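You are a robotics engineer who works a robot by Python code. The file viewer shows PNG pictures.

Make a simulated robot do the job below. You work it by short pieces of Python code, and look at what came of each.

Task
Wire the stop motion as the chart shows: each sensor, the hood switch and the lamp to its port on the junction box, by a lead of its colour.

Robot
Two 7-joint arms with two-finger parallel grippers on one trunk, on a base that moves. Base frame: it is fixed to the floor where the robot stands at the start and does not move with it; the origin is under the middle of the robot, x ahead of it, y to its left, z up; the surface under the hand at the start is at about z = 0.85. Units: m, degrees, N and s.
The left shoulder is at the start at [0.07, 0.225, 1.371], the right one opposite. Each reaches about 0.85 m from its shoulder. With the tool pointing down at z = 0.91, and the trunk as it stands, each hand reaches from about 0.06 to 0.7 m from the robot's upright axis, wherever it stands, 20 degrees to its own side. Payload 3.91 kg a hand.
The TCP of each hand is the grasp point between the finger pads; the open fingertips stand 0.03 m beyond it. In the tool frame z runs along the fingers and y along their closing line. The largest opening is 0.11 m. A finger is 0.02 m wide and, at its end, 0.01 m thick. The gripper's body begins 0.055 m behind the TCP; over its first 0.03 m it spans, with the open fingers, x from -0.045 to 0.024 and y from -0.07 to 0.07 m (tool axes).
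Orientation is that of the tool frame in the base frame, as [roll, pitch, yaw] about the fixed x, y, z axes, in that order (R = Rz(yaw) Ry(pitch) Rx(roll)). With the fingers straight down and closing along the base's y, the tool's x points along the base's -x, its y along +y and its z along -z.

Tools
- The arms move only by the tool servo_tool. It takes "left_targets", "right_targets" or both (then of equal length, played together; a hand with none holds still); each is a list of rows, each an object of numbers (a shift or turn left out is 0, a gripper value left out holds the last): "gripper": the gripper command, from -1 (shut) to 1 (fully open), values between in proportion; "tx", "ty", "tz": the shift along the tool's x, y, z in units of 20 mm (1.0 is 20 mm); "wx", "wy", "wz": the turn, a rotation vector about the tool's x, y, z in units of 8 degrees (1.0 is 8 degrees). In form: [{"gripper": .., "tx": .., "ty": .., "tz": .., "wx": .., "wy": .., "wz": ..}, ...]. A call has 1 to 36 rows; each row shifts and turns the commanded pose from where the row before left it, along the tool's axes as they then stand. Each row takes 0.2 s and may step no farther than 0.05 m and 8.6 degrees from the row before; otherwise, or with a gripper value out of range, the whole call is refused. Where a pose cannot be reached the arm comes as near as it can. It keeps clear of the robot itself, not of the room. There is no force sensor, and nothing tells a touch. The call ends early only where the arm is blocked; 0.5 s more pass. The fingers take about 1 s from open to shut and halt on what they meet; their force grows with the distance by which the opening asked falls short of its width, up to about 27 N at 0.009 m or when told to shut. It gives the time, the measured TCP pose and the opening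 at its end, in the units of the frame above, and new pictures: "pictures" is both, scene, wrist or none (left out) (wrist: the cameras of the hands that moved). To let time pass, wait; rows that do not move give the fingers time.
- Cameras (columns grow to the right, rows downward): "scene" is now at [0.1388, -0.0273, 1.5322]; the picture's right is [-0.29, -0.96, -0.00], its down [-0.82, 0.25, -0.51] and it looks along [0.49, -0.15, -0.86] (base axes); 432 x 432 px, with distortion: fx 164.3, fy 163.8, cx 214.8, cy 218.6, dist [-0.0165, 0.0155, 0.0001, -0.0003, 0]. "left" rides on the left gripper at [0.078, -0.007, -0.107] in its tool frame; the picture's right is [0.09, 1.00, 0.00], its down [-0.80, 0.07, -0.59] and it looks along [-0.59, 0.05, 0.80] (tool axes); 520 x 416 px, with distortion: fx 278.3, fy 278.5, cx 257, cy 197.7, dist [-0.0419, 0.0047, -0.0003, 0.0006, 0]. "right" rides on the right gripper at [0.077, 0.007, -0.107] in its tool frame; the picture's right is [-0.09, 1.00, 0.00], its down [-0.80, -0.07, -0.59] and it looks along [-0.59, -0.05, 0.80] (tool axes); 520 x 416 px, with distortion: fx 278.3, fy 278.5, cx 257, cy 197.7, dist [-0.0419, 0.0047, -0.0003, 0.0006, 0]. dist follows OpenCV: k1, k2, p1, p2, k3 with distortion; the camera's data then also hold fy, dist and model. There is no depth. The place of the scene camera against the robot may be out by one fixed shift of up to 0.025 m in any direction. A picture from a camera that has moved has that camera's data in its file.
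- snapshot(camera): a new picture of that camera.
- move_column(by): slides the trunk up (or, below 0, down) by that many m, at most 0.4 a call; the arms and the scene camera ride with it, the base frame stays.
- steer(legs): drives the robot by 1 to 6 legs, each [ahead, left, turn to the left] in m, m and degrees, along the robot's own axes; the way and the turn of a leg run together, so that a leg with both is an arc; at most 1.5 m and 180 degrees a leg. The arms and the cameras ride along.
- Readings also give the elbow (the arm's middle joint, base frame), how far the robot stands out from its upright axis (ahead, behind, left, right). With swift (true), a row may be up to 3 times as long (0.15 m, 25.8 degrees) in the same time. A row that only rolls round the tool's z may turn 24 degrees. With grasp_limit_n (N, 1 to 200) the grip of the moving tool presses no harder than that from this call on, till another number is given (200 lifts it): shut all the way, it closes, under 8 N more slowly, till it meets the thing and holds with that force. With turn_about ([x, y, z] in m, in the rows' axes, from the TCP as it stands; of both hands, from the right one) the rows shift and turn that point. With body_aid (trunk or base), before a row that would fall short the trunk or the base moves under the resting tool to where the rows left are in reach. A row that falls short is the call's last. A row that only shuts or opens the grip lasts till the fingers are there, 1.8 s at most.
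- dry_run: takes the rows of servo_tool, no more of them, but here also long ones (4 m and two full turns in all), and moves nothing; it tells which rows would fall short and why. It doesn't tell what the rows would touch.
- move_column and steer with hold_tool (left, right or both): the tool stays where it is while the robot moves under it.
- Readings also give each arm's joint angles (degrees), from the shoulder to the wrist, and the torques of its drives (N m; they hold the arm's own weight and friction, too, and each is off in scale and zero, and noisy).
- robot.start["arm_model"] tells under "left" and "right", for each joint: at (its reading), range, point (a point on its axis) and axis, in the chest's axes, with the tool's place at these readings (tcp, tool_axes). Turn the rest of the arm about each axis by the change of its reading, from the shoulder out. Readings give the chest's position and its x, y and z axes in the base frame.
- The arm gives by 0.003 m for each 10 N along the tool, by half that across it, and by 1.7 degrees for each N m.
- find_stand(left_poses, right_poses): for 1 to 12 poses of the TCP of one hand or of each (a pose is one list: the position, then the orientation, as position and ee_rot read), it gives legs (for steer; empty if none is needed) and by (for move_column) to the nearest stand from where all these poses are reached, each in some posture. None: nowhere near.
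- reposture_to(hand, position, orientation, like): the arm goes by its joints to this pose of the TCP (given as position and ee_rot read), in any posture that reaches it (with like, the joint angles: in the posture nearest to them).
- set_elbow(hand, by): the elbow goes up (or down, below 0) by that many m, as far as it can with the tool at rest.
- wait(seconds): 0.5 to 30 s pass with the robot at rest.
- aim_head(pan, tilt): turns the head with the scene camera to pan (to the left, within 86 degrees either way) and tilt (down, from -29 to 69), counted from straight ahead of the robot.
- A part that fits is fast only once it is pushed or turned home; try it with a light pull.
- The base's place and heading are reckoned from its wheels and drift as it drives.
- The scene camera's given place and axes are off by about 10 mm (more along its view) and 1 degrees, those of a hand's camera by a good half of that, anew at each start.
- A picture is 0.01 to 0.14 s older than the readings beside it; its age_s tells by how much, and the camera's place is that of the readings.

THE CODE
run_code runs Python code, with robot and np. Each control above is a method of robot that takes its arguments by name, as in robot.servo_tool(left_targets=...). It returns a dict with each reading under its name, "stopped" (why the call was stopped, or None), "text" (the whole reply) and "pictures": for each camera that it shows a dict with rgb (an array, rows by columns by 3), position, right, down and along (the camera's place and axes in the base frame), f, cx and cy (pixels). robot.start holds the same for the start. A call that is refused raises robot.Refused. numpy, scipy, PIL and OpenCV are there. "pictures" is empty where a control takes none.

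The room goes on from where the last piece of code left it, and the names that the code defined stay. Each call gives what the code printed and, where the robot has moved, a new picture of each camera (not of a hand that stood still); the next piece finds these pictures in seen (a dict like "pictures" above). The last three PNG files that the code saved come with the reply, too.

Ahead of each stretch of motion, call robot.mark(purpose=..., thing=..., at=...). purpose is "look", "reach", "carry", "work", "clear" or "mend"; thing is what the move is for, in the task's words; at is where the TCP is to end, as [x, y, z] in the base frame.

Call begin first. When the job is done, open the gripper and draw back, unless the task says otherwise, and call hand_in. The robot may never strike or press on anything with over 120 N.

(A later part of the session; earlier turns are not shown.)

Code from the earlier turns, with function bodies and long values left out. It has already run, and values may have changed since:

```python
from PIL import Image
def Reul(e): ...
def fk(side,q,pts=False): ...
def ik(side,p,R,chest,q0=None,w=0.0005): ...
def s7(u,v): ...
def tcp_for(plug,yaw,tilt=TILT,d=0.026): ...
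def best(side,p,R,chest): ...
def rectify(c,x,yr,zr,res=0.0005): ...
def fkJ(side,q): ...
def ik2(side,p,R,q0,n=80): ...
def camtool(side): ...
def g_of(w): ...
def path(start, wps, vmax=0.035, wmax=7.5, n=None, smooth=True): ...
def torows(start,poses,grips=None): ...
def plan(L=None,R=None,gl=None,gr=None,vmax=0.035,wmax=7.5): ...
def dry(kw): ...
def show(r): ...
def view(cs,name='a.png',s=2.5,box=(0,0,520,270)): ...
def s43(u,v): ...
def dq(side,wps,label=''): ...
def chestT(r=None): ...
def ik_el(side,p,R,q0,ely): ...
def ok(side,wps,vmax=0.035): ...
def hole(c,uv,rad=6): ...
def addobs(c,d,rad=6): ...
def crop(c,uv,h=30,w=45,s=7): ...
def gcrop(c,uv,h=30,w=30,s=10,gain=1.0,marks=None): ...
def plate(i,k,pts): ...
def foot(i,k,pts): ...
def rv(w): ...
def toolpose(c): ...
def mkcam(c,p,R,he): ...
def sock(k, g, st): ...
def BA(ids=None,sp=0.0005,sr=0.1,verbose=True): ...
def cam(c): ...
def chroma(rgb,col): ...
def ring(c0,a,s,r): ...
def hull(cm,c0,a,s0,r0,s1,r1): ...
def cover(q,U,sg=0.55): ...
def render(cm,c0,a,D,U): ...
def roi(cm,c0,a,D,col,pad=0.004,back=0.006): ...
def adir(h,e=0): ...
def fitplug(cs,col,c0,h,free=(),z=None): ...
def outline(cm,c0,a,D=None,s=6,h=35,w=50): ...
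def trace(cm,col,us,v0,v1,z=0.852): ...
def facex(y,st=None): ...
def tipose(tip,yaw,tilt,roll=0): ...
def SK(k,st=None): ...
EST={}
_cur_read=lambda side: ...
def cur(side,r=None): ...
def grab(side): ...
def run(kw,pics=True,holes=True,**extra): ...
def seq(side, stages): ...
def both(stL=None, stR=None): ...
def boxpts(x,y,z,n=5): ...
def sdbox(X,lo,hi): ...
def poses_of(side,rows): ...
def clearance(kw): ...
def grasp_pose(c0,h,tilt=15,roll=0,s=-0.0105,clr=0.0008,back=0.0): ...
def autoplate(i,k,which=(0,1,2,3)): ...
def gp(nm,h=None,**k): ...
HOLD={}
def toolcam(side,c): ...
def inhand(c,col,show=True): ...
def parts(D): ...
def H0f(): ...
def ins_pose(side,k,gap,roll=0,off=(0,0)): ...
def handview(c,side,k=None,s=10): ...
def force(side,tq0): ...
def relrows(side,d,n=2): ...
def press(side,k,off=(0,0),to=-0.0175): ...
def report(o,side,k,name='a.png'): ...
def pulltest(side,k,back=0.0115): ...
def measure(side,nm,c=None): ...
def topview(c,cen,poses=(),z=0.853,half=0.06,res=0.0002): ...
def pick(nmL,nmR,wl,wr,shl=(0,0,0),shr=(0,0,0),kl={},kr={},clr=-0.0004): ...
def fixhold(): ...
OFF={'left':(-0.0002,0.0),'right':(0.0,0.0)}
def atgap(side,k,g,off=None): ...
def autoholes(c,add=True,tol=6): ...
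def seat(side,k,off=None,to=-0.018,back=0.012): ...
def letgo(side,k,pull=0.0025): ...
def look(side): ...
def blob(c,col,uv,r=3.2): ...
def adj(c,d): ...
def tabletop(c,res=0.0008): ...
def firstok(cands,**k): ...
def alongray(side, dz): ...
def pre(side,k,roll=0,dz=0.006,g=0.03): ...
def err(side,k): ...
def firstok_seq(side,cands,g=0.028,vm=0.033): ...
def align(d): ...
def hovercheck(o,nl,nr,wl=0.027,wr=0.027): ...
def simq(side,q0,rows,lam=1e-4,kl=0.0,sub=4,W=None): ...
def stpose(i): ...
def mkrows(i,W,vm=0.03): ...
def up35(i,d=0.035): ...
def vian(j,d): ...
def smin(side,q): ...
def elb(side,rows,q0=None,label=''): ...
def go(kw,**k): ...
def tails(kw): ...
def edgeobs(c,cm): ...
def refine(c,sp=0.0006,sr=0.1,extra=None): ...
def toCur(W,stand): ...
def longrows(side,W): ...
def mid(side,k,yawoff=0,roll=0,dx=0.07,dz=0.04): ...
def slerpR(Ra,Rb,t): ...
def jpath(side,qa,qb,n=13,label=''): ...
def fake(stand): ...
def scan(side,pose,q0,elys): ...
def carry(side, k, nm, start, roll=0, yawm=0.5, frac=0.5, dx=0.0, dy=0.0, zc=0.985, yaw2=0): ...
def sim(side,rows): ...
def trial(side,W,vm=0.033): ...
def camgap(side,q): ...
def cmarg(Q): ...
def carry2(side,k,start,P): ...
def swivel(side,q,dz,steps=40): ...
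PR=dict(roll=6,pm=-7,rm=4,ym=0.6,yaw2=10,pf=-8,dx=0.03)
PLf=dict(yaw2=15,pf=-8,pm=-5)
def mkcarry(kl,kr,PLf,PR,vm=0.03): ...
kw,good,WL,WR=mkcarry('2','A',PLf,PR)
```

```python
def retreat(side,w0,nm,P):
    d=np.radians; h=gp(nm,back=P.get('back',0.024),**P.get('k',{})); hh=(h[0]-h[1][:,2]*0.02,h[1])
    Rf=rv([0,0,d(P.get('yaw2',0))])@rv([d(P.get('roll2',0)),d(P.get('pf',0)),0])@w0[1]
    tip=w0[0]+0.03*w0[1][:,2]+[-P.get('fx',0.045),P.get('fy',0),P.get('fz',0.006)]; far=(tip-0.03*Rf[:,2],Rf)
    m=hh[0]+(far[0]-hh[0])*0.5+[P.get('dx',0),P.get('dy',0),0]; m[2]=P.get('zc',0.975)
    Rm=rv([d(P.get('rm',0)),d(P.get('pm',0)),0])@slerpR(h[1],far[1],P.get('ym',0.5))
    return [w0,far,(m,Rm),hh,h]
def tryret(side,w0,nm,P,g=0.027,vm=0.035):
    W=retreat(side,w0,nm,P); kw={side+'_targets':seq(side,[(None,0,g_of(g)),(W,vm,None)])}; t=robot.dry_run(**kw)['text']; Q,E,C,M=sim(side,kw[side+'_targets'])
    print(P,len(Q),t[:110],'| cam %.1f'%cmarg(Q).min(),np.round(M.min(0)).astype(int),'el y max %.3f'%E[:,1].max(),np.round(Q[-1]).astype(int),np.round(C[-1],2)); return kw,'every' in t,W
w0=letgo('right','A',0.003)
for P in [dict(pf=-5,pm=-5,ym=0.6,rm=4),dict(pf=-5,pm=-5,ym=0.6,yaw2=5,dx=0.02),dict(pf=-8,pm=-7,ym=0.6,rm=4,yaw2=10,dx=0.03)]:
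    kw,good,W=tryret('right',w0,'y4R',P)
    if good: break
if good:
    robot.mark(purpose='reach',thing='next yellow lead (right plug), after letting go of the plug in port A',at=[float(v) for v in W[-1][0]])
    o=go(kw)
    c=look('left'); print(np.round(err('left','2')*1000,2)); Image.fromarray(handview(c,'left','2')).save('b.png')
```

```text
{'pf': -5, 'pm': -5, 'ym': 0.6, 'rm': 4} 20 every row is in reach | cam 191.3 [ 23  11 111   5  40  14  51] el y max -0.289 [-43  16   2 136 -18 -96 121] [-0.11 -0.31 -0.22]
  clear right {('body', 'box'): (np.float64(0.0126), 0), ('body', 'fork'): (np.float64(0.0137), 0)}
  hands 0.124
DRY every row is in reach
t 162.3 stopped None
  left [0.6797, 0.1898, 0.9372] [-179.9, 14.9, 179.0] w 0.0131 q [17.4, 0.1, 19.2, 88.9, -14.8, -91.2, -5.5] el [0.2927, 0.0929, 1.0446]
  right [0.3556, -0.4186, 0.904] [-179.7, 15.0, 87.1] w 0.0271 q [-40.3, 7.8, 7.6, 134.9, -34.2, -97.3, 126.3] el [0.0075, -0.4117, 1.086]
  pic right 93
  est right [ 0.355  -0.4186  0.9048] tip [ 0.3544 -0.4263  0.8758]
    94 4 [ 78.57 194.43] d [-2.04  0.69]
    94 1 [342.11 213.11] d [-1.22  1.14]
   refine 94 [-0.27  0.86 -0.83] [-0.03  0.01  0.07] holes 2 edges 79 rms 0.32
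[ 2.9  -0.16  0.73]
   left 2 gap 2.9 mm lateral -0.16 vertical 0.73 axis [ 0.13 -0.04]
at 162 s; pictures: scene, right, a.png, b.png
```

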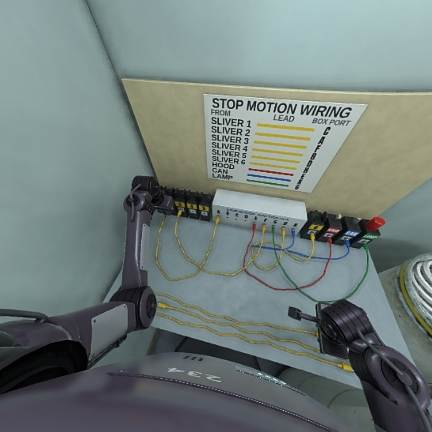

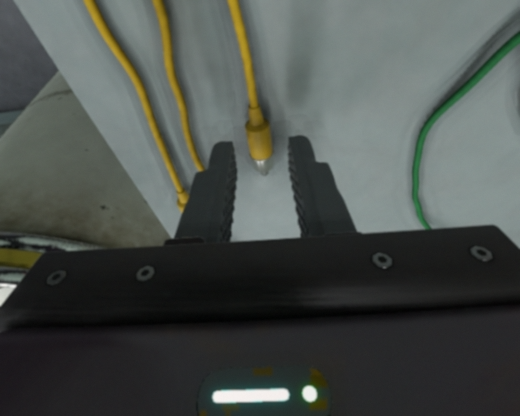

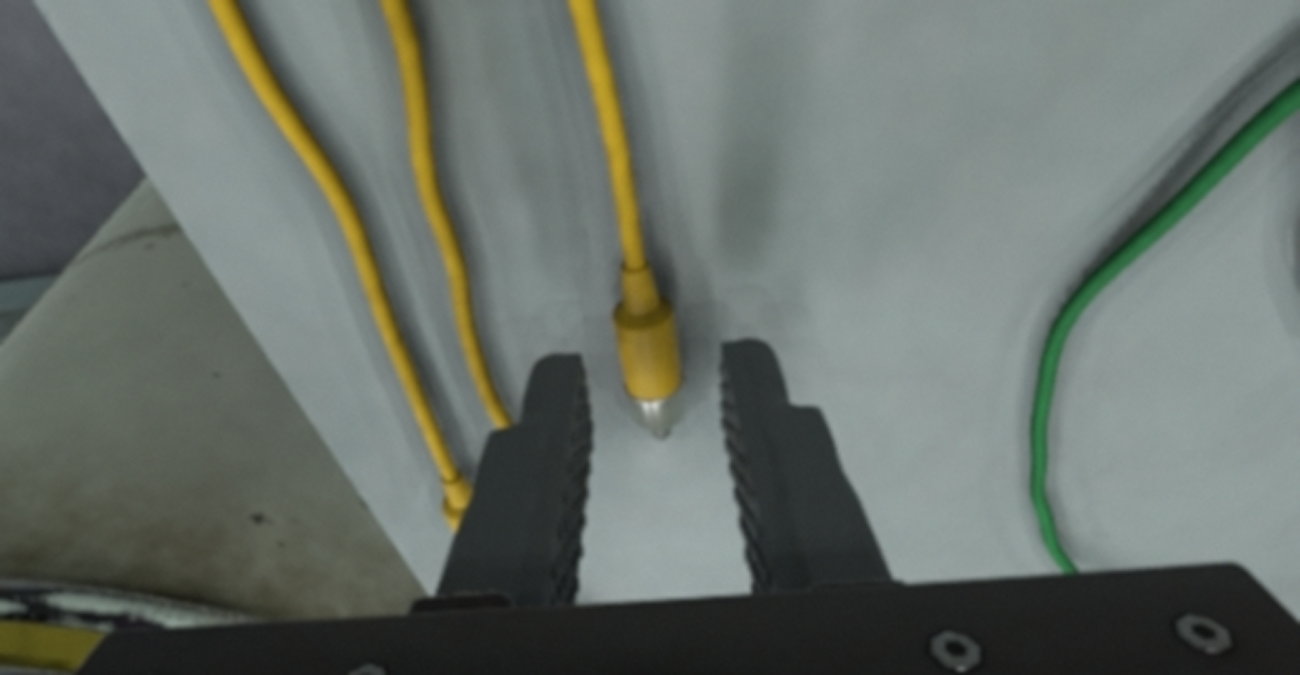

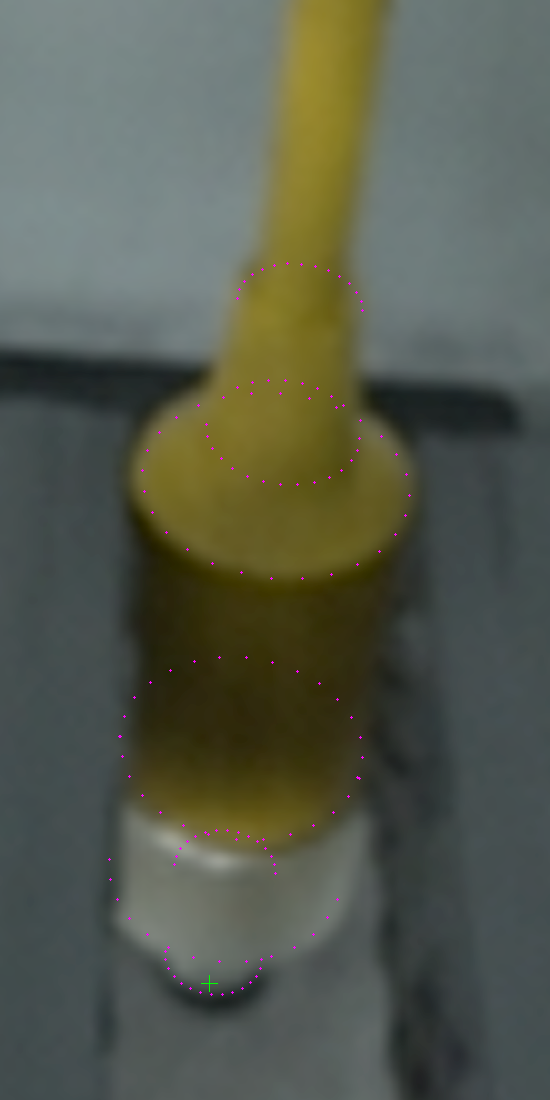

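```python
robot.mark(purpose='work',thing='yellow lead plug into sensor 2: press home and pull lightly',at=[float(v) for v in atgap('left','2',-0.009)[0]])
o=seat('left','2',back=0.013)
```

```text
DRY every row is in reach
t 164.7 stopped None
  left [0.6907, 0.1912, 0.9351] [180.0, 15.3, 179.1] w 0.0131 q [18.6, 0.7, 18.5, 87.1, -14.4, -90.2, -5.2] el [0.2988, 0.0939, 1.0472]
  right [0.357, -0.418, 0.9053] [-179.7, 15.1, 87.1] w 0.0271 q [-40.6, 7.7, 7.7, 135.2, -34.2, -97.2, 126.2] el [0.0093, -0.4067, 1.0875]
  pic left 95
    95 4 [ 68.9  183.87] d [-0.47 -0.62]
    95 1 [348.08 204.1 ] d [-0.32 -0.14]
   refine 95 [-0.09  0.26  0.1 ] [-0.06  0.01  0.03] holes 2 edges 79 rms 0.37
  est left [0.691  0.191  0.9347] tip [0.6989 0.1909 0.9058]
   left 2 gap -8.5 mm lateral 0.09 vertical -0.67 axis [0.24 0.32]
   force [-10.   -2.3   4.7]
at 165 s; pictures: scene, left, a.png
```

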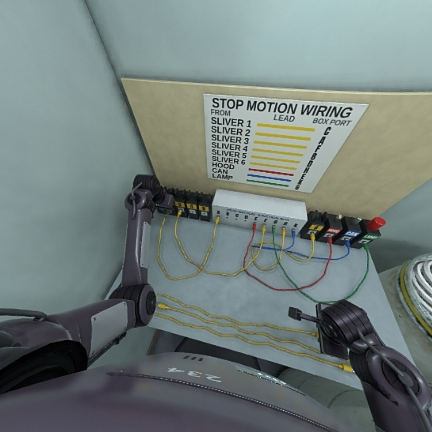

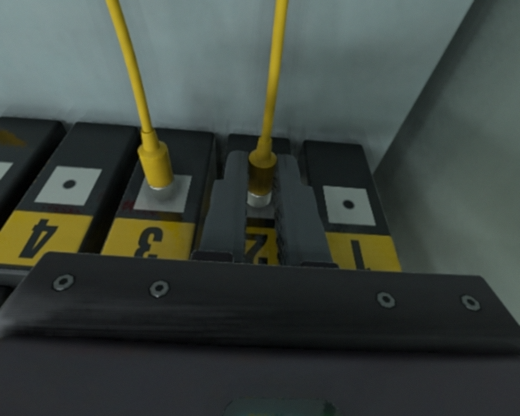

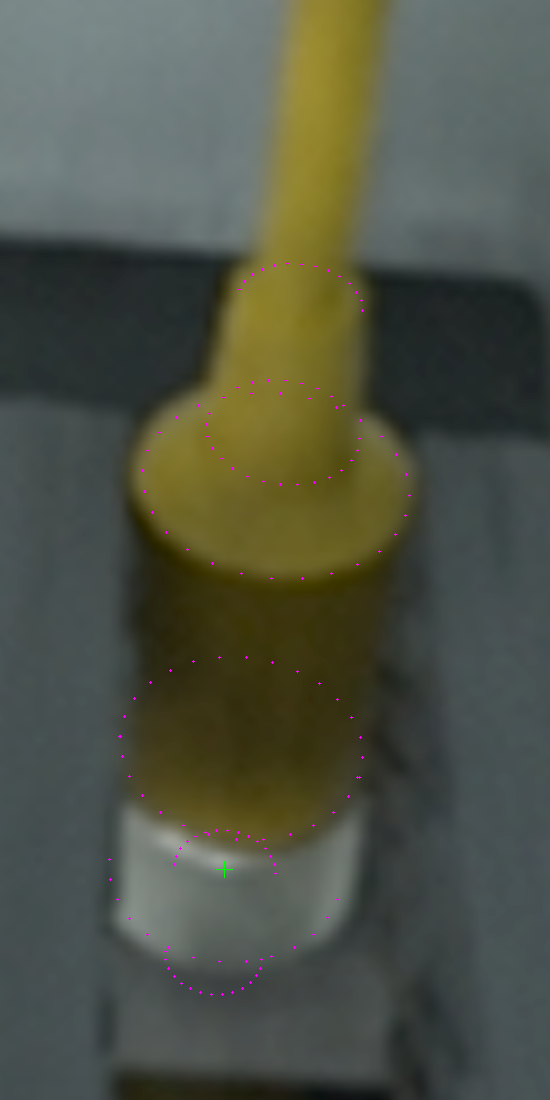

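```python
w0=letgo('left','2',0.004)
def tilted(w0,pitch,yaw=0):
    tip=w0[0]+0.03*w0[1][:,2]; R=rv([0,0,np.radians(yaw)])@rv([0,np.radians(pitch),0])@w0[1]; return (tip-0.03*R[:,2],R)
out=[]
for p0,P in [(-6,dict(pf=-4,yaw2=18,pm=-3)),(-7,dict(pf=-4,yaw2=20,pm=-3,ym=0.45)),(-7,dict(pf=-3,yaw2=22,pm=0,ym=0.45,zc=0.965)),(-7,dict(pf=-3,yaw2=22,pm=0,ym=0.4,zc=0.965,dx=0.02))]:
    out.append(tryret('left',tilted(w0,p0),'y4L',P)); Q,E,C,M=sim('left',out[-1][0]['left_targets']); print('    ',np.round(cmarg(Q)[:10],1),np.round(C[:,1],2))
```

```text
{'pf': -4, 'yaw2': 18, 'pm': -3} 16 every row is in reach | cam 5.6 [ 25  21 127   9  57  19 100] el y max 0.196 [-41  18   4 132  27 -92  70] [-0.11  0.32 -0.23]
     [ 5.6  5.8  5.9  7.1 11.6 15.9 23.1 33.4 47.1 64.1] [0.24 0.23 0.22 0.23 0.25 0.26 0.27 0.29 0.3  0.32 0.33 0.33 0.34 0.33 0.33 0.32]
{'pf': -4, 'yaw2': 20, 'pm': -3, 'ym': 0.45} 16 every row is in reach | cam 5.6 [ 25  21 127   9  55  18 101] el y max 0.204 [-41  18   4 132  29 -93  69] [-0.1   0.32 -0.23]
     [ 5.6  6.4  6.9  8.2 12.7 17.9 25.  35.1 48.2 64.3] [0.24 0.23 0.22 0.23 0.25 0.27 0.28 0.3  0.31 0.32 0.34 0.34 0.34 0.34 0.33 0.32]
{'pf': -3, 'yaw2': 22, 'pm': 0, 'ym': 0.45, 'zc': 0.965} 16 every row is in reach | cam 5.6 [ 25  21 127   9  55  16 101] el y max 0.203 [-41  18   4 132  29 -93  69] [-0.1   0.32 -0.23]
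     [ 5.6  6.4  6.7  7.5 11.4 17.3 24.2 33.9 46.3 61.2] [0.24 0.23 0.22 0.23 0.25 0.27 0.28 0.3  0.31 0.32 0.33 0.34 0.34 0.34 0.33 0.32]
{'pf': -3, 'yaw2': 22, 'pm': 0, 'ym': 0.4, 'zc': 0.965, 'dx': 0.02} 17 every row is in reach | cam 5.6 [ 25  21 127   9  54  14 102] el y max 0.206 [-41  19   3 132  30 -93  68] [-0.1   0.33 -0.23]
     [ 5.6  6.4  6.7  7.4 11.2 17.1 23.8 33.1 44.8 58.7] [0.24 0.23 0.22 0.23 0.25 0.27 0.28 0.3  0.31 0.32 0.33 0.34 0.35 0.35 0.34 0.33 0.33]
at 165 s; pictures: scene
```

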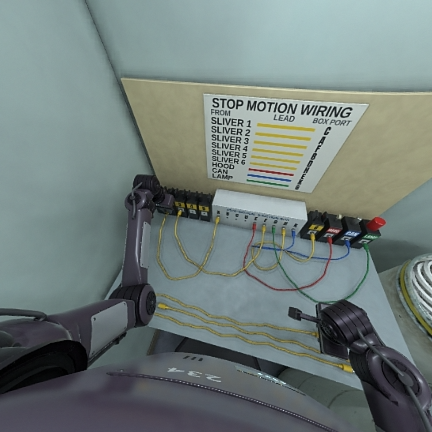

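```python
kw,good,W=out[0]
robot.mark(purpose='reach',thing='next yellow lead (left plug), after letting go of the plug in sensor 2',at=[float(v) for v in W[-1][0]])
o=go(kw)
if o: hovercheck(o,'y4L','y4R')
```

```text
left elbow y: max 0.196 end 0.178
  clear left {('body', 'fork'): (np.float64(0.0157), 0)}
  hands 0.347
DRY every row is in reach
t 168.8 stopped None
  left [0.3673, 0.2134, 0.9091] [179.7, 14.8, -91.2] w 0.0273 q [-40.9, 16.8, 5.3, 132.5, 25.6, -93.4, 70.1] el [0.0115, 0.1705, 1.0963]
  right [0.3554, -0.4189, 0.9057] [-179.8, 14.9, 87.1] w 0.0271 q [-40.1, 7.6, 7.7, 134.8, -34.1, -97.4, 126.0] el [0.0106, -0.4064, 1.0851]
  pic left 96
  est left [0.3675 0.2128 0.9089] tip [0.3675 0.2204 0.8799]
y4L [0.3689 0.2355 0.857 ] 88.5 rms 0.06 moved [0.3 0.9 0. ] -0.4
y4R [ 0.3534 -0.4419  0.857 ] -90.4 rms 0.072 moved [ 0.  -1.6  0. ] 2.7
at 169 s; pictures: scene, left, a.png, b.png
```

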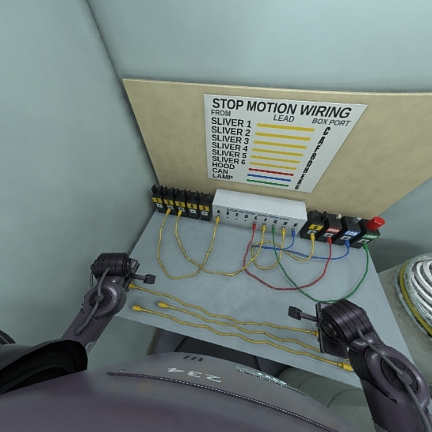

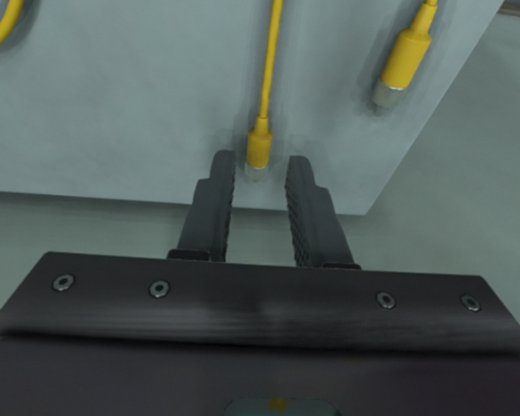

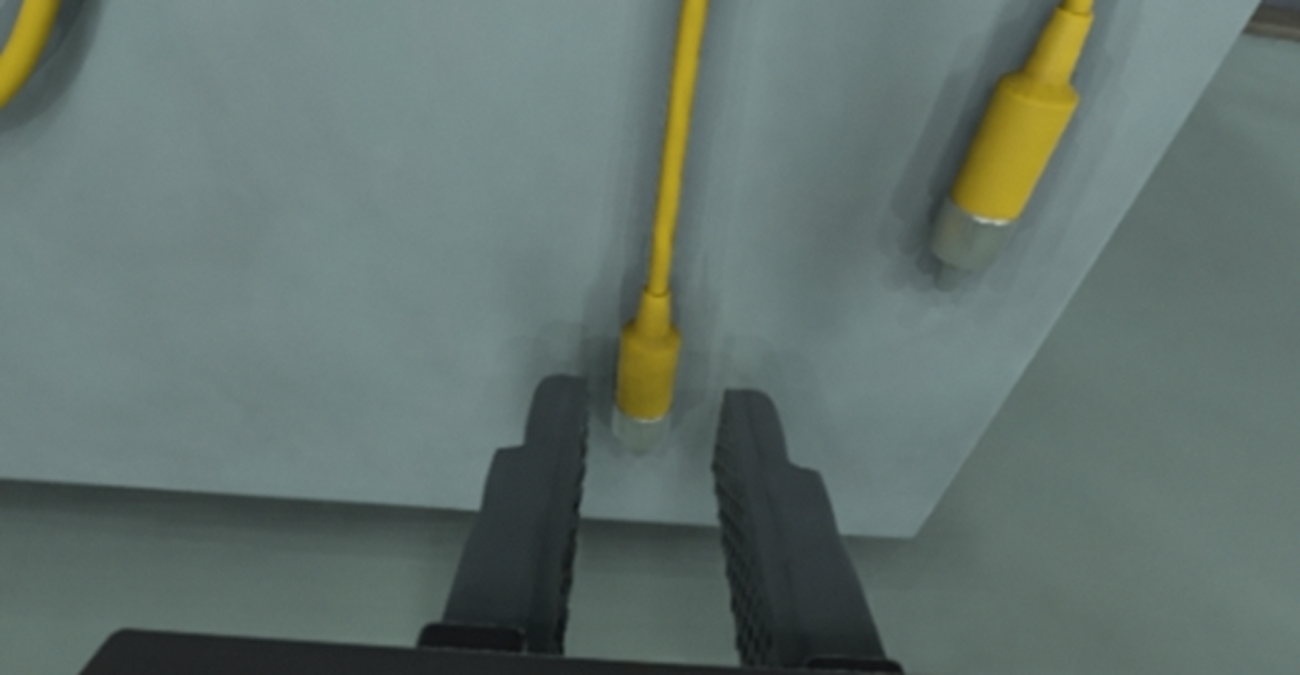

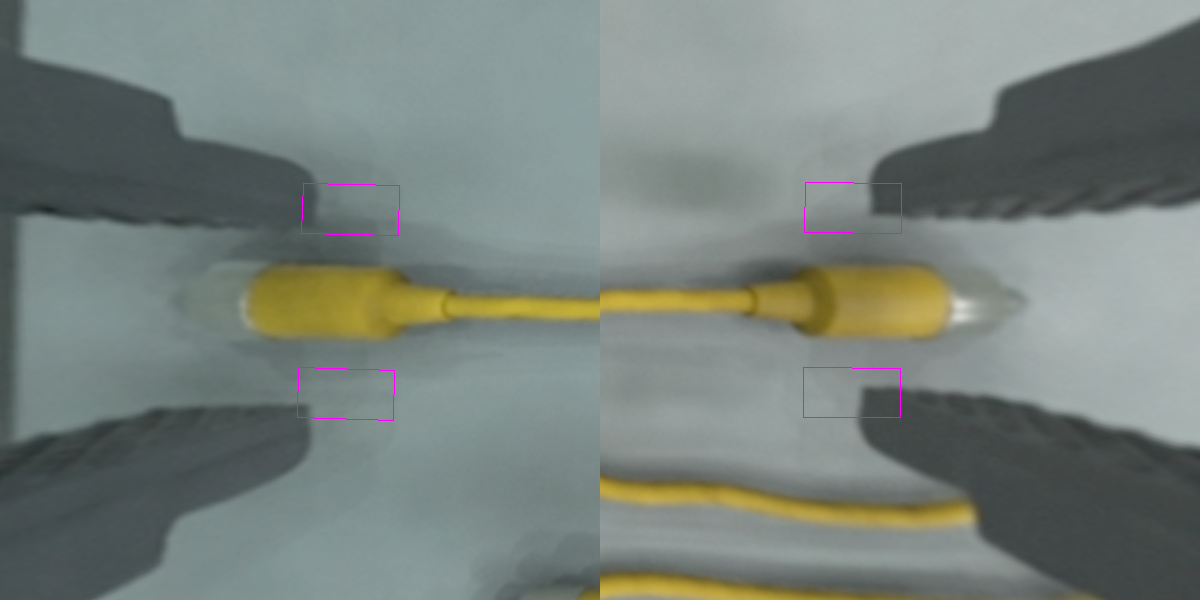

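```python
gL,gR=gp('y4L',clr=-0.0004),gp('y4R',clr=0)
def pretest(kl,kr,PLf,PR,vm=0.033):
    kw=plan(L=[gL]+carry2('left',kl,gL,PLf)+[ins_pose('left',kl,-0.009,PLf.get('roll',0))],R=[gR]+carry2('right',kr,gR,PR)+[ins_pose('right',kr,-0.018,PR.get('roll',0))],vmax=vm)
    t=robot.dry_run(**kw)['text']; print(PLf,PR,len(kw['left_targets']),'\n  ',t[:330])
    for s in('left','right'):
        Q,E,C,M=sim(s,kw[s+'_targets']); print('  ',s,'cam %.1f'%cmarg(Q).min(),np.round(M.min(0)).astype(int),'el %.3f'%E[:,1].max(),np.round(Q[-1]).astype(int))
    return kw,'every' in t
for a,b in [(dict(yaw2=15,pf=-8,pm=-5),dict(roll=6,pm=-7,rm=4,ym=0.6,yaw2=10,pf=-8,dx=0.03)),(dict(yaw2=10,pf=-8,pm=-5,roll=-3),dict(roll=6,pm=-7,rm=0,ym=0.6,yaw2=5,pf=-8,dx=0.02))]:
    kw,g_=pretest('4','B',a,b); clearance(kw)
```

```text
{'yaw2': 15, 'pf': -8, 'pm': -5} {'roll': 6, 'pm': -7, 'rm': 4, 'ym': 0.6, 'yaw2': 10, 'pf': -8, 'dx': 0.03} 21 
   every row is in reach
   left cam 4.5 [ 25  22 138   9  58  18 100] el 0.214 [ 16   0   2  89 -11 -91   8]
   right cam 214.1 [ 25  15 117   7  25  14  44] el -0.312 [ 38  -8 -30  61 -48 -77  81]
  clear left {('body', 'fork'): (np.float64(0.0109), 20)}
  clear right {('body', 'box'): (np.float64(0.0103), 20), ('body', 'fork'): (np.float64(0.0013), 20)}
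  hands 0.052
{'yaw2': 10, 'pf': -8, 'pm': -5, 'roll': -3} {'roll': 6, 'pm': -7, 'rm': 0, 'ym': 0.6, 'yaw2': 5, 'pf': -8, 'dx': 0.02} 20 
   every row is in reach
   left cam 2.7 [ 25  19 141   9  58  18 100] el 0.204 [ 16  -3   6  89  -9 -91   3]
   right cam 228.4 [ 25  15 116   7  25  12  44] el -0.313 [ 39  -8 -31  60 -50 -77  84]
  clear left {('body', 'fork'): (np.float64(0.0109), 19)}
  clear right {('body', 'box'): (np.float64(0.0103), 19), ('body', 'fork'): (np.float64(0.0013), 19)}
  hands 0.056
at 169 s; pictures: scene
```

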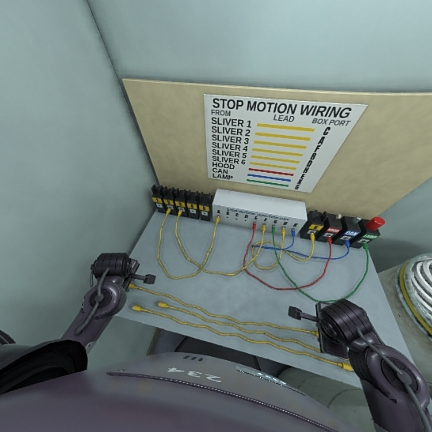

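```python
robot.mark(purpose='reach',thing='both plugs of the yellow lead for sensor 4 and port B',at=[float(v) for v in gL[0]])
o=pick('y4L','y4R',None,None,clr=0.0,shl=(0,0,-0.0005)); print(HOLD); fixhold()
PR=dict(roll=6,pm=-7,rm=0,ym=0.6,yaw2=5,pf=-8,dx=0.02)
for a in [dict(yaw2=10,pf=-8,pm=-5,rm=-4),dict(yaw2=10,pf=-8,pm=-5,ym=0.6,dx=0.02),dict(yaw2=8,pf=-7,pm=-4,ym=0.6,rm=-4,dx=0.02)]:
    print(a); mkcarry('4','B',a,PR)
```

```text
left elbow y: max 0.173 end 0.161
  clear left {}
  clear right {}
  hands 0.358
DRY every row is in reach
t 171.7 stopped None
  left [0.3677, 0.2165, 0.8816] [-179.9, 15.4, -91.5] w 0.0132 q [-40.4, 15.0, 5.0, 127.9, 25.4, -88.3, 68.8] el [0.0107, 0.1637, 1.0904]
  right [0.3535, -0.4227, 0.8821] [180.0, 14.9, 89.4] w 0.013 q [-40.9, 12.5, 6.4, 131.4, -34.7, -92.2, 128.7] el [0.0092, -0.4321, 1.0937]
  pic left 98
  est left [0.3681 0.217  0.8819] tip [0.3684 0.225  0.8529]
  pic right 99
  est right [ 0.3534 -0.4235  0.882 ] tip [ 0.3533 -0.4312  0.8531]
aim [0.3684 0.2184 0.8813] [ 0.3535 -0.4248  0.8818]
left boundary in tool [-0.0098  0.0008  0.0285] axis [-0.9637  0.0237  0.2658] dh 1.32 rms 0.115 free z 0.8589189123914303
right boundary in tool [-0.01   -0.0004  0.0286] axis [-0.9661 -0.014   0.2577] dh -0.81 rms 0.117 free z 0.8593818358490902
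{'left': (array([-0.0098,  0.0008,  0.0285]), array([-0.9637,  0.0237,  0.2658])), 'right': (array([-0.01  , -0.0004,  0.0286]), array([-0.9661, -0.014 ,  0.2577]))}
{'yaw2': 10, 'pf': -8, 'pm': -5, 'rm': -4}
20 every row is in reach | full: every row is in reach
   left cam margin 4.0 joint margins [ 26.  22. 142.   9.  58.  18.  99.] elbow y max 0.197 end [ 12.  -1.   2.  94.  -9. -91.   6.]
   right cam margin 231.5 joint margins [ 26.  15. 116.   7.  25.  12.  46.] elbow y max -0.311 end [ 33.  -8. -29.  68. -53. -82.  85.]
  tails 0.609 [0.603 0.591 0.565 0.536 0.507 0.479 0.45  0.422 0.394 0.366 0.336 0.305 0.274 0.243 0.212 0.182 0.161 0.162 0.16  0.16 ]
{'yaw2': 10, 'pf': -8, 'pm': -5, 'ym': 0.6, 'dx': 0.02}
20 every row is in reach | full: every row is in reach
   left cam margin 4.5 joint margins [ 26.  22. 142.  10.  58.  18.  99.] elbow y max 0.209 end [ 13.  -1.   2.  94. -11. -91.   7.]
   right cam margin 231.5 joint margins [ 26.  15. 116.   7.  25.  12.  46.] elbow y max -0.311 end [ 33.  -8. -29.  68. -53. -82.  85.]
  tails 0.609 [0.603 0.591 0.566 0.538 0.511 0.485 0.458 0.432 0.406 0.38  0.35  0.316 0.282 0.249 0.215 0.182 0.161 0.162 0.16  0.16 ]
{'yaw2': 8, 'pf': -7, 'pm': -4, 'ym': 0.6, 'rm': -4, 'dx': 0.02}
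20 every row is in reach | full: every row is in reach
   left cam margin 3.4 joint margins [ 26.  22. 142.  10.  58.  18.  99.] elbow y max 0.195 end [ 12.  -1.   2.  94.  -8. -91.   5.]
   right cam margin 231.5 joint margins [ 26.  15. 116.   7.  25.  12.  46.] elbow y max -0.311 end [ 33.  -8. -29.  68. -53. -82.  85.]
  tails 0.609 [0.603 0.591 0.565 0.538 0.511 0.484 0.457 0.43  0.404 0.378 0.348 0.315 0.281 0.249 0.216 0.183 0.162 0.162 0.16  0.16 ]
at 172 s; pictures: scene, right, left, a.png, b.png
```

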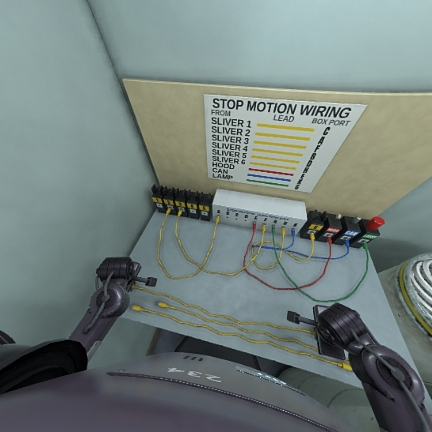

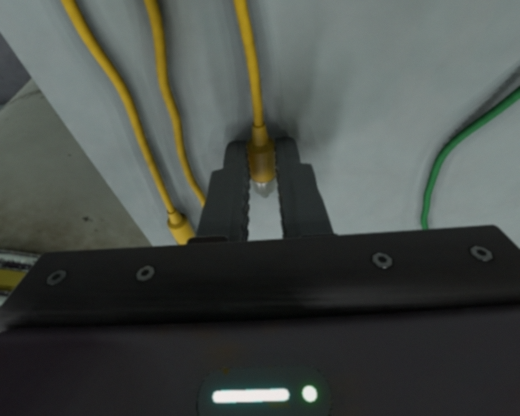

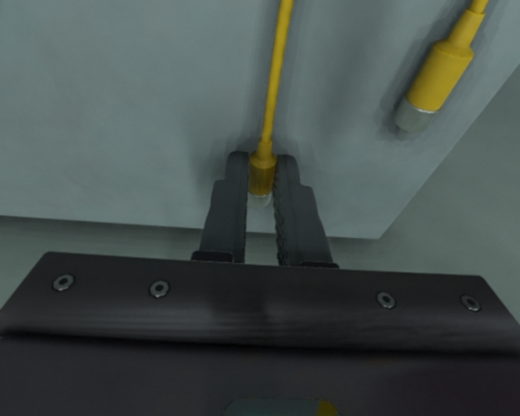

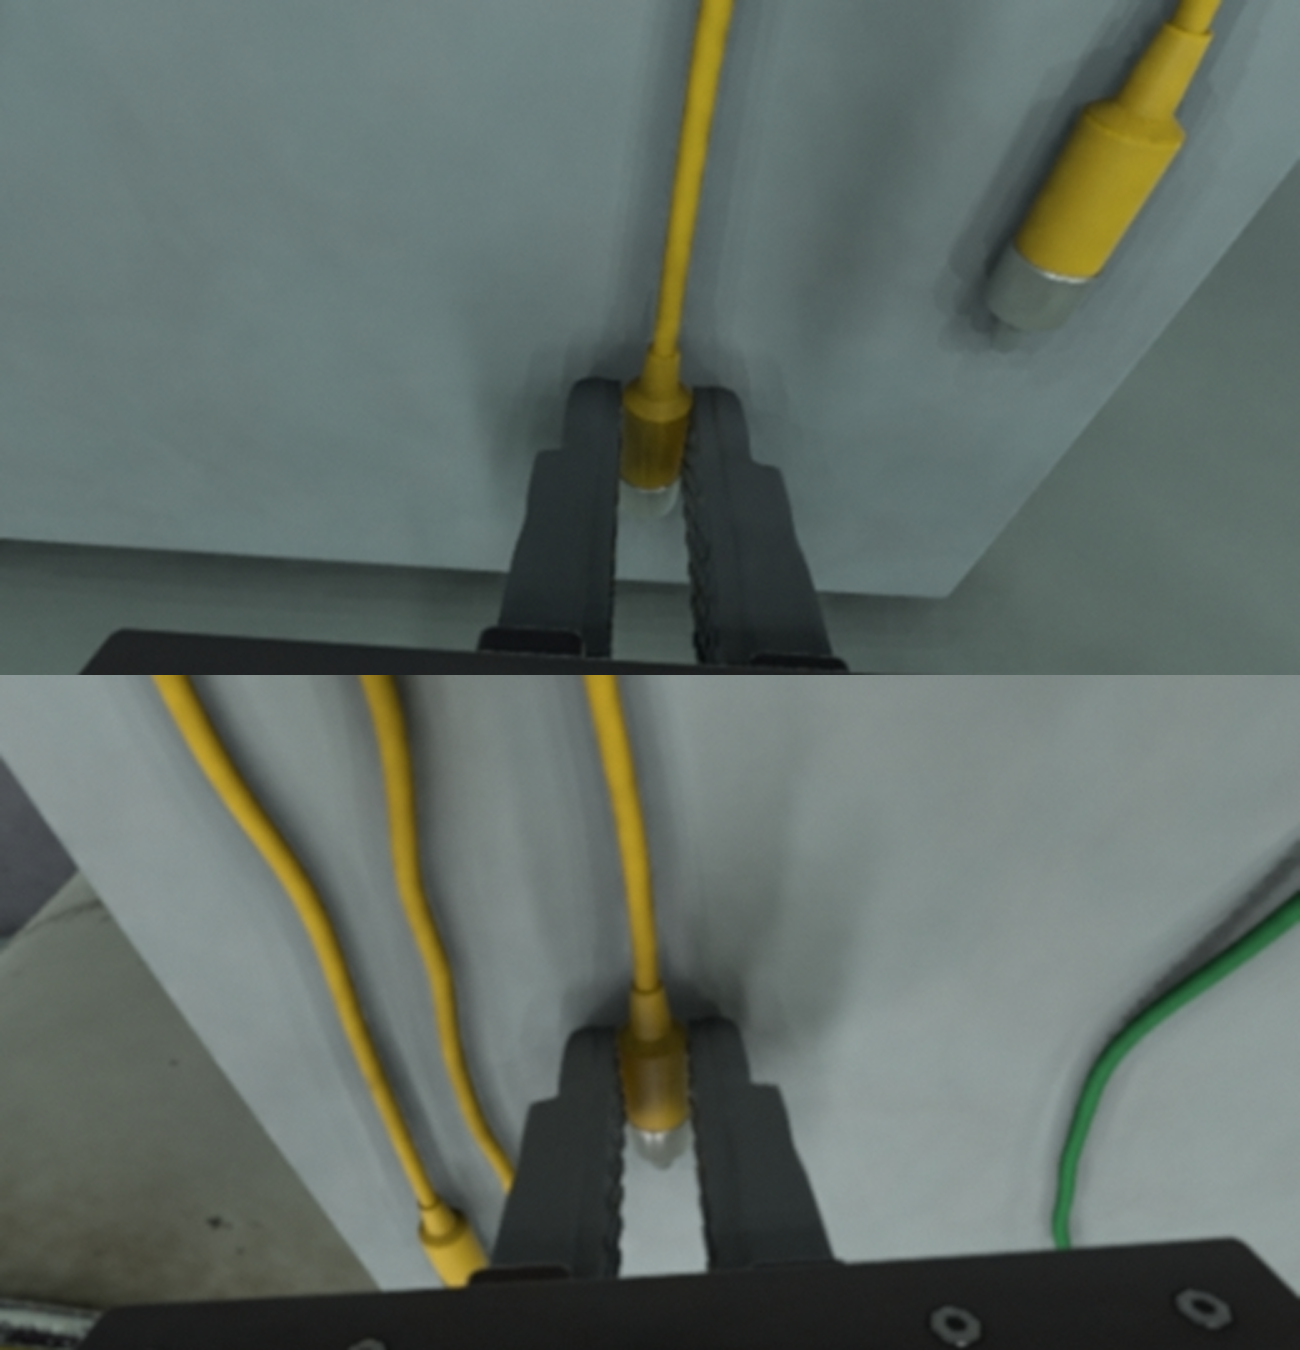

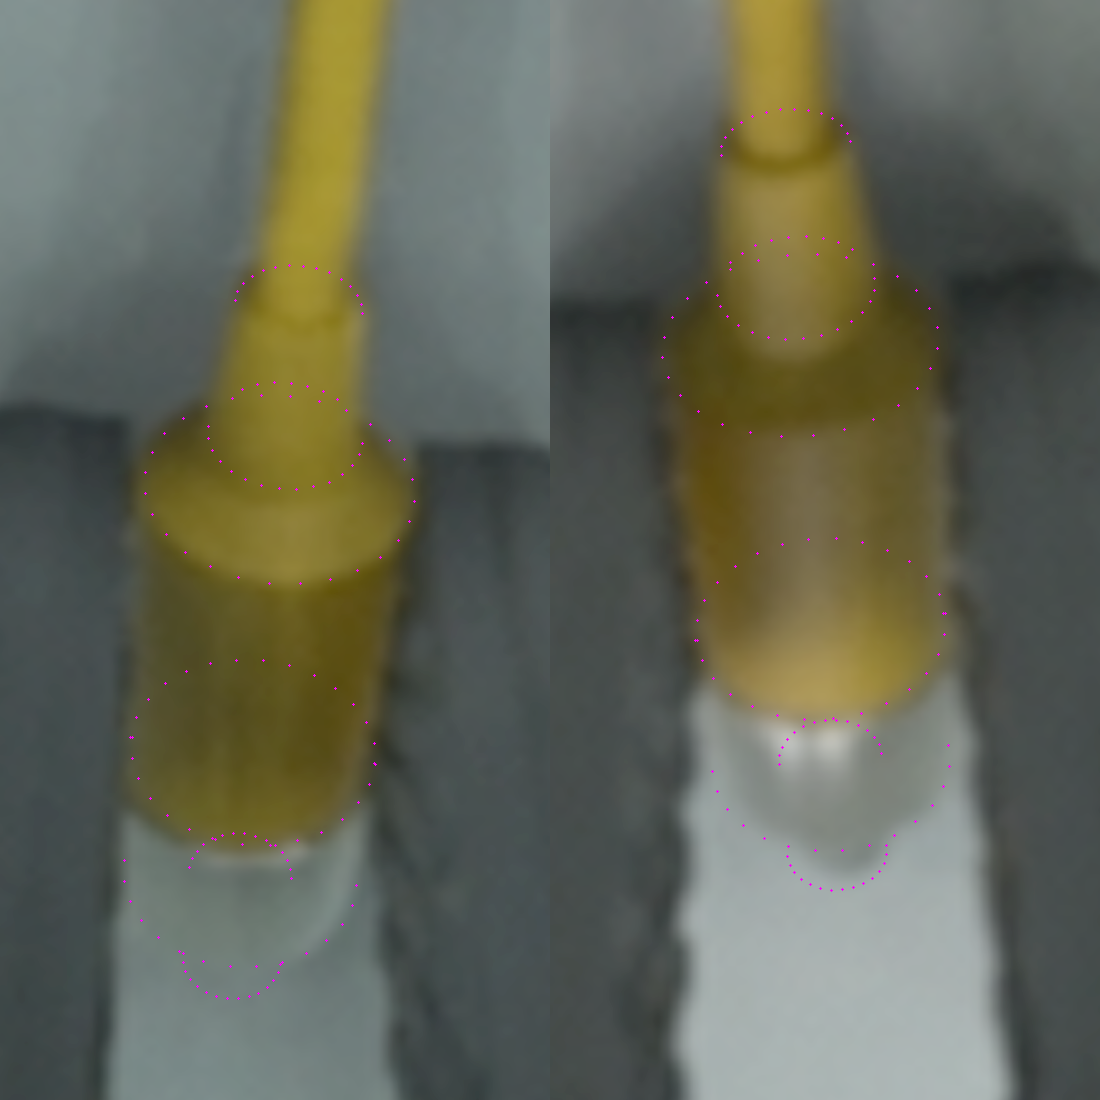

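```python
e0=dict(EST); measure('left','y6L',o['left']); EST.update(e0)
kw,good,WL,WR=mkcarry('4','B',dict(yaw2=10,pf=-8,pm=-5,rm=-4),PR)
if good:
    robot.mark(purpose='carry',thing='yellow lead to sensor 4 and port B',at=[float(v) for v in WL[-1][0]])
    o=go(kw)
    if o: Image.fromarray(np.hstack([handview(o['left'],'left','4'),handview(o['right'],'right','B')])).save('b.png')
```

```text
y6L [0.3049 0.176  0.857 ] 89.1 rms 0.063 moved [ 0.7 -2.8  0. ] 0.1
20 every row is in reach | full: every row is in reach
   left cam margin 4.0 joint margins [ 26.  22. 142.   9.  58.  18.  99.] elbow y max 0.197 end [ 12.  -1.   2.  94.  -9. -91.   6.]
   right cam margin 231.5 joint margins [ 26.  15. 116.   7.  25.  12.  46.] elbow y max -0.311 end [ 33.  -8. -29.  68. -53. -82.  85.]
  tails 0.609 [0.603 0.591 0.565 0.536 0.507 0.479 0.45  0.422 0.394 0.366 0.336 0.305 0.274 0.243 0.212 0.182 0.161 0.162 0.16  0.16 ]
  left elbow y: max 0.197 end 0.084
  clear left {}
  clear right {}
  hands 0.051
DRY every row is in reach
t 176.6 stopped None
  left [0.6707, 0.0825, 0.934] [-179.4, 15.2, 178.9] w 0.0133 q [11.8, -1.2, 2.4, 94.6, -8.7, -91.0, 5.0] el [0.2678, 0.0814, 1.0353]
  right [0.6681, -0.0791, 0.9326] [174.0, 15.1, 177.5] w 0.013 q [32.7, -7.2, -30.3, 69.1, -52.5, -81.1, 85.9] el [0.36, -0.3184, 1.0848]
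  pic left 100
    100 5 [167.18 211.05] d [0.08 1.  ]
    100 1 [495.11 234.13] d [0.49 1.25]
   refine 100 [-0.52 -0.04 -0.6 ] [-0.08  0.03 -0.02] holes 2 edges 90 rms 0.5
  est left [0.6706 0.0824 0.933 ] tip [0.6784 0.0819 0.9041]
  pic right 101
    101 B [262.86 205.92] d [ 0.24 -0.9 ]
    101 D [136.16 224.37] d [-0.79 -0.84]
    101 5 [424.6  182.19] d [ 0.97 -0.79]
    101 4 [503.52 170.54] d [ 0.91 -0.64]
   refine 101 [ 0.95 -0.21 -0.17] [-0.03 -0.    0.14] holes 4 edges 44 rms 0.47
  est right [ 0.6689 -0.0795  0.933 ] tip [ 0.6768 -0.0767  0.9042]
   left 4 gap 10.8 mm lateral 0.83 vertical -1.56 axis [-0.21 -0.21]
   right B gap 9.1 mm lateral 1.72 vertical -1.24 axis [0.26 0.27]
at 177 s; pictures: scene, right, left, a.png, b.png
```

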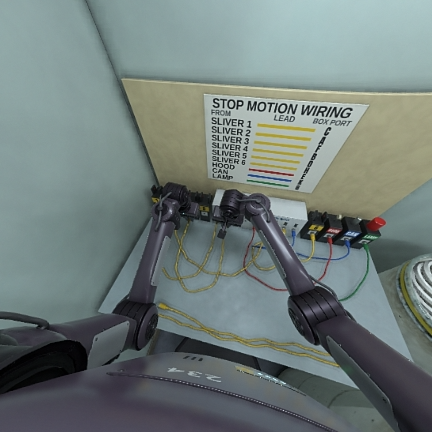

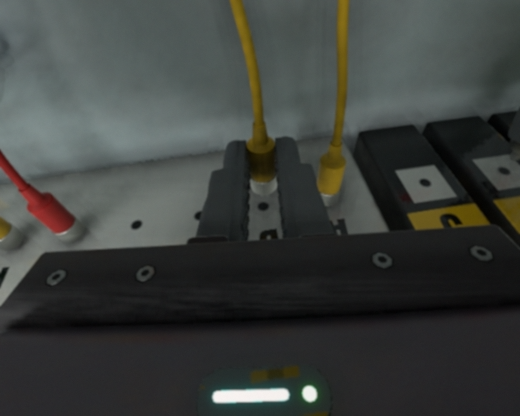

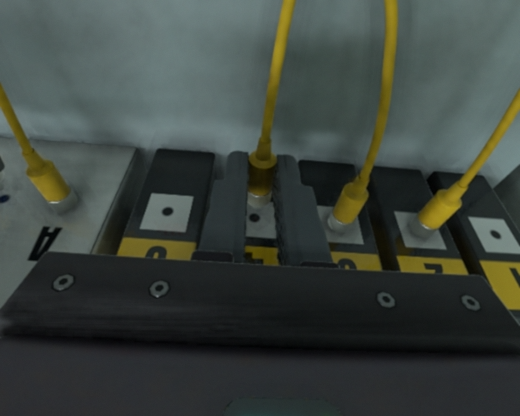

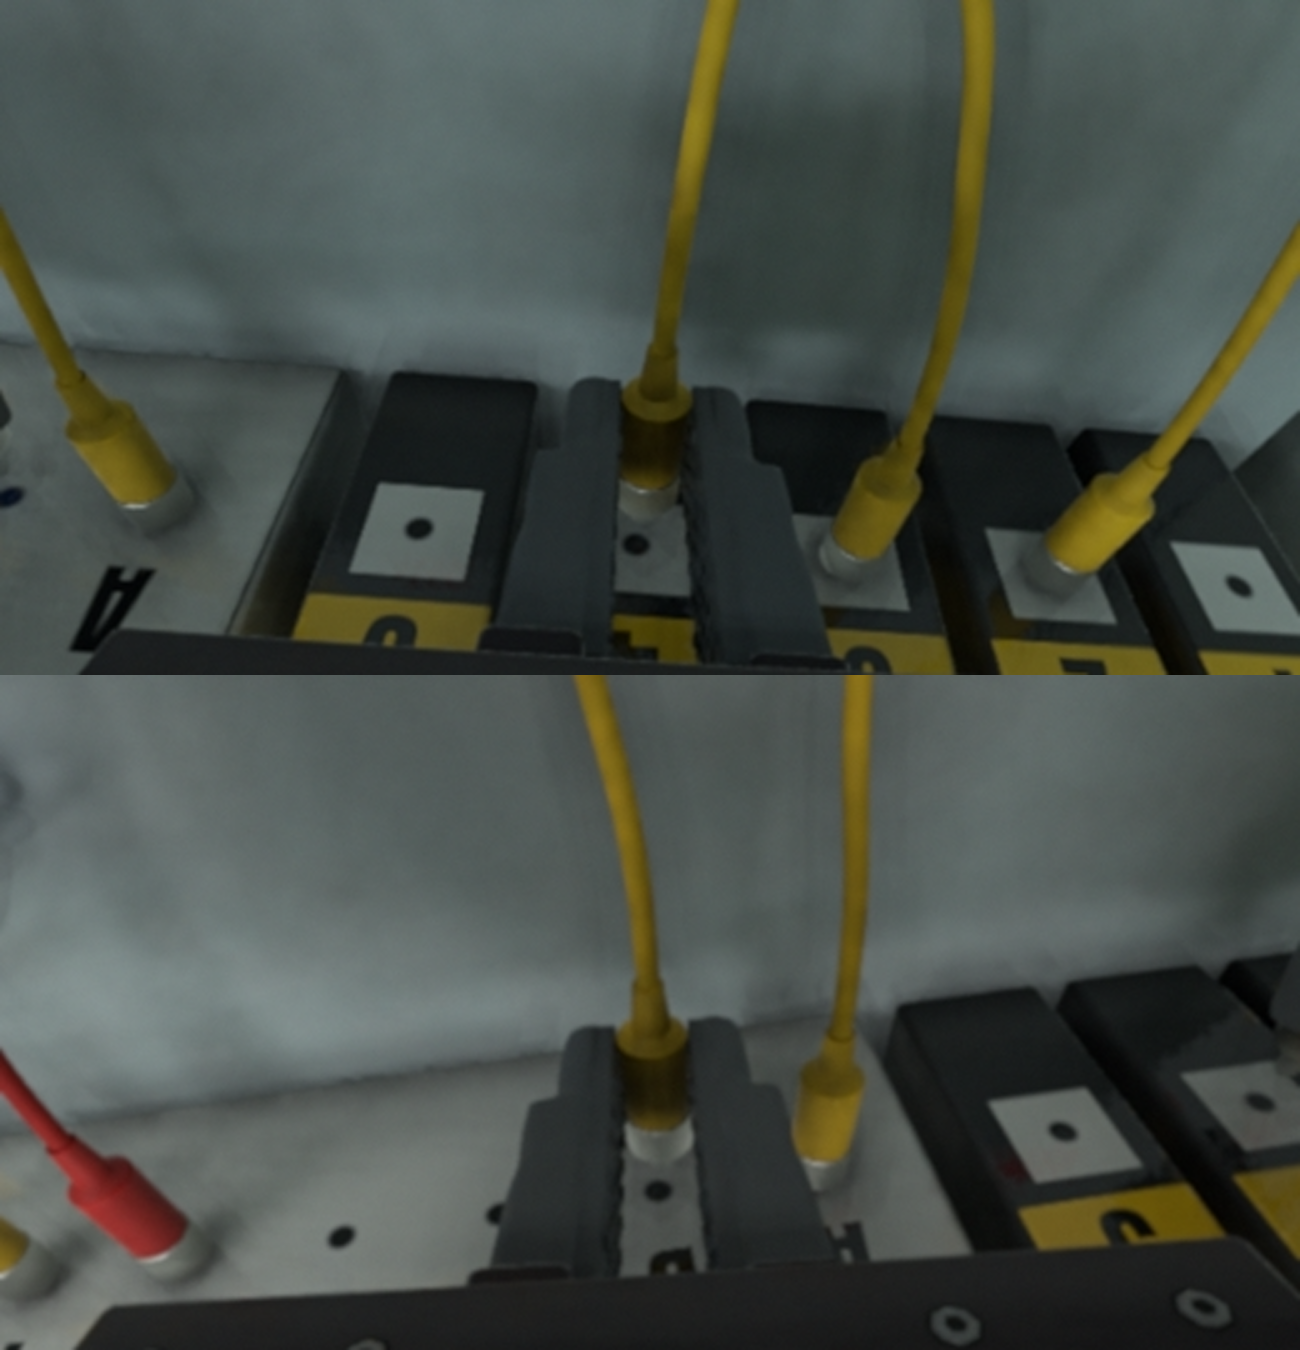

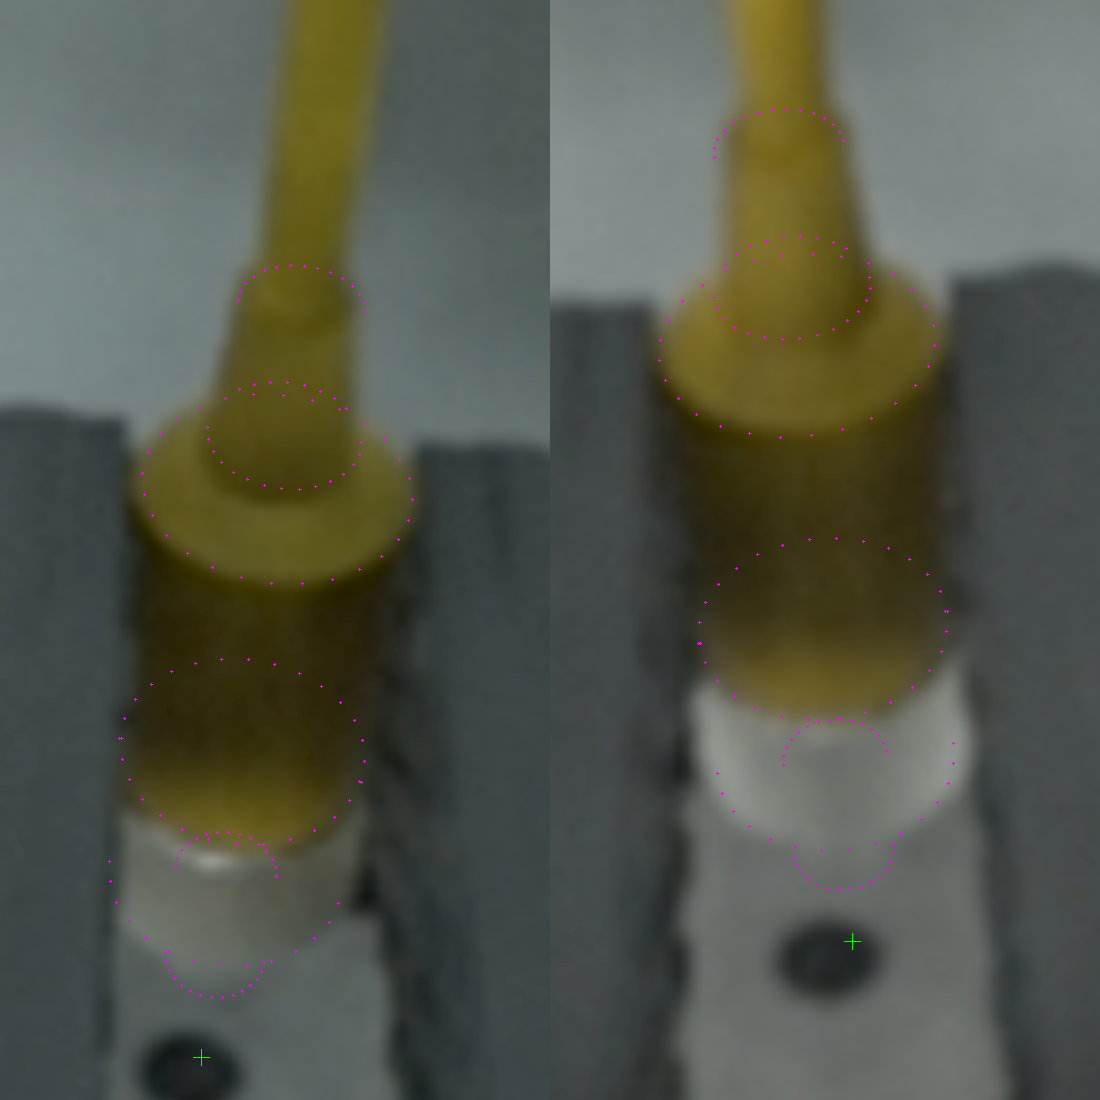

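```python
ct,at=HOLD['right']; HOLD['right']=(ct-at*0.0004,at)
robot.mark(purpose='carry',thing='yellow lead plugs up to the holes of sensor 4 and port B',at=[float(v) for v in atgap('right','B',0.003)[0]])
o=align({'left':'4','right':'B'})
```

```text
t 177.5 stopped None
  left [0.6779, 0.0814, 0.9358] [-179.4, 15.4, 178.9] w 0.0133 q [13.4, -1.1, 2.1, 93.0, -8.6, -90.9, 5.2] el [0.272, 0.0812, 1.0405]
  right [0.6737, -0.083, 0.9356] [174.0, 15.1, 177.5] w 0.013 q [33.4, -7.3, -29.5, 68.2, -52.6, -81.0, 85.3] el [0.3622, -0.3158, 1.0897]
  pic left 102
    102 5 [167.42 201.32] d [-0.73  1.22]
    102 1 [504.42 225.9 ] d [0.78 1.43]
   refine 102 [-0.15  0.22 -1.04] [-0.05  0.04 -0.01] holes 2 edges 87 rms 0.53
  est left [0.6787 0.081  0.9345] tip [0.6866 0.0805 0.9056]
  pic right 103
    103 D [136.98 214.85] d [-0.76 -0.9 ]
    103 5 [430.18 172.06] d [ 0.54 -0.75]
   refine 103 [ 0.72  0.06 -0.04] [-0.08 -0.    0.09] holes 2 edges 36 rms 0.42
  est right [ 0.6748 -0.0821  0.9356] tip [ 0.6828 -0.0794  0.9068]
   left 4 gap 2.6 mm lateral -0.40 vertical 0.05 axis [-0.15 -0.1 ]
   right B gap 3.5 mm lateral -0.86 vertical 1.36 axis [0.2  0.32]
at 177 s; pictures: scene, right, left, b.png
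```

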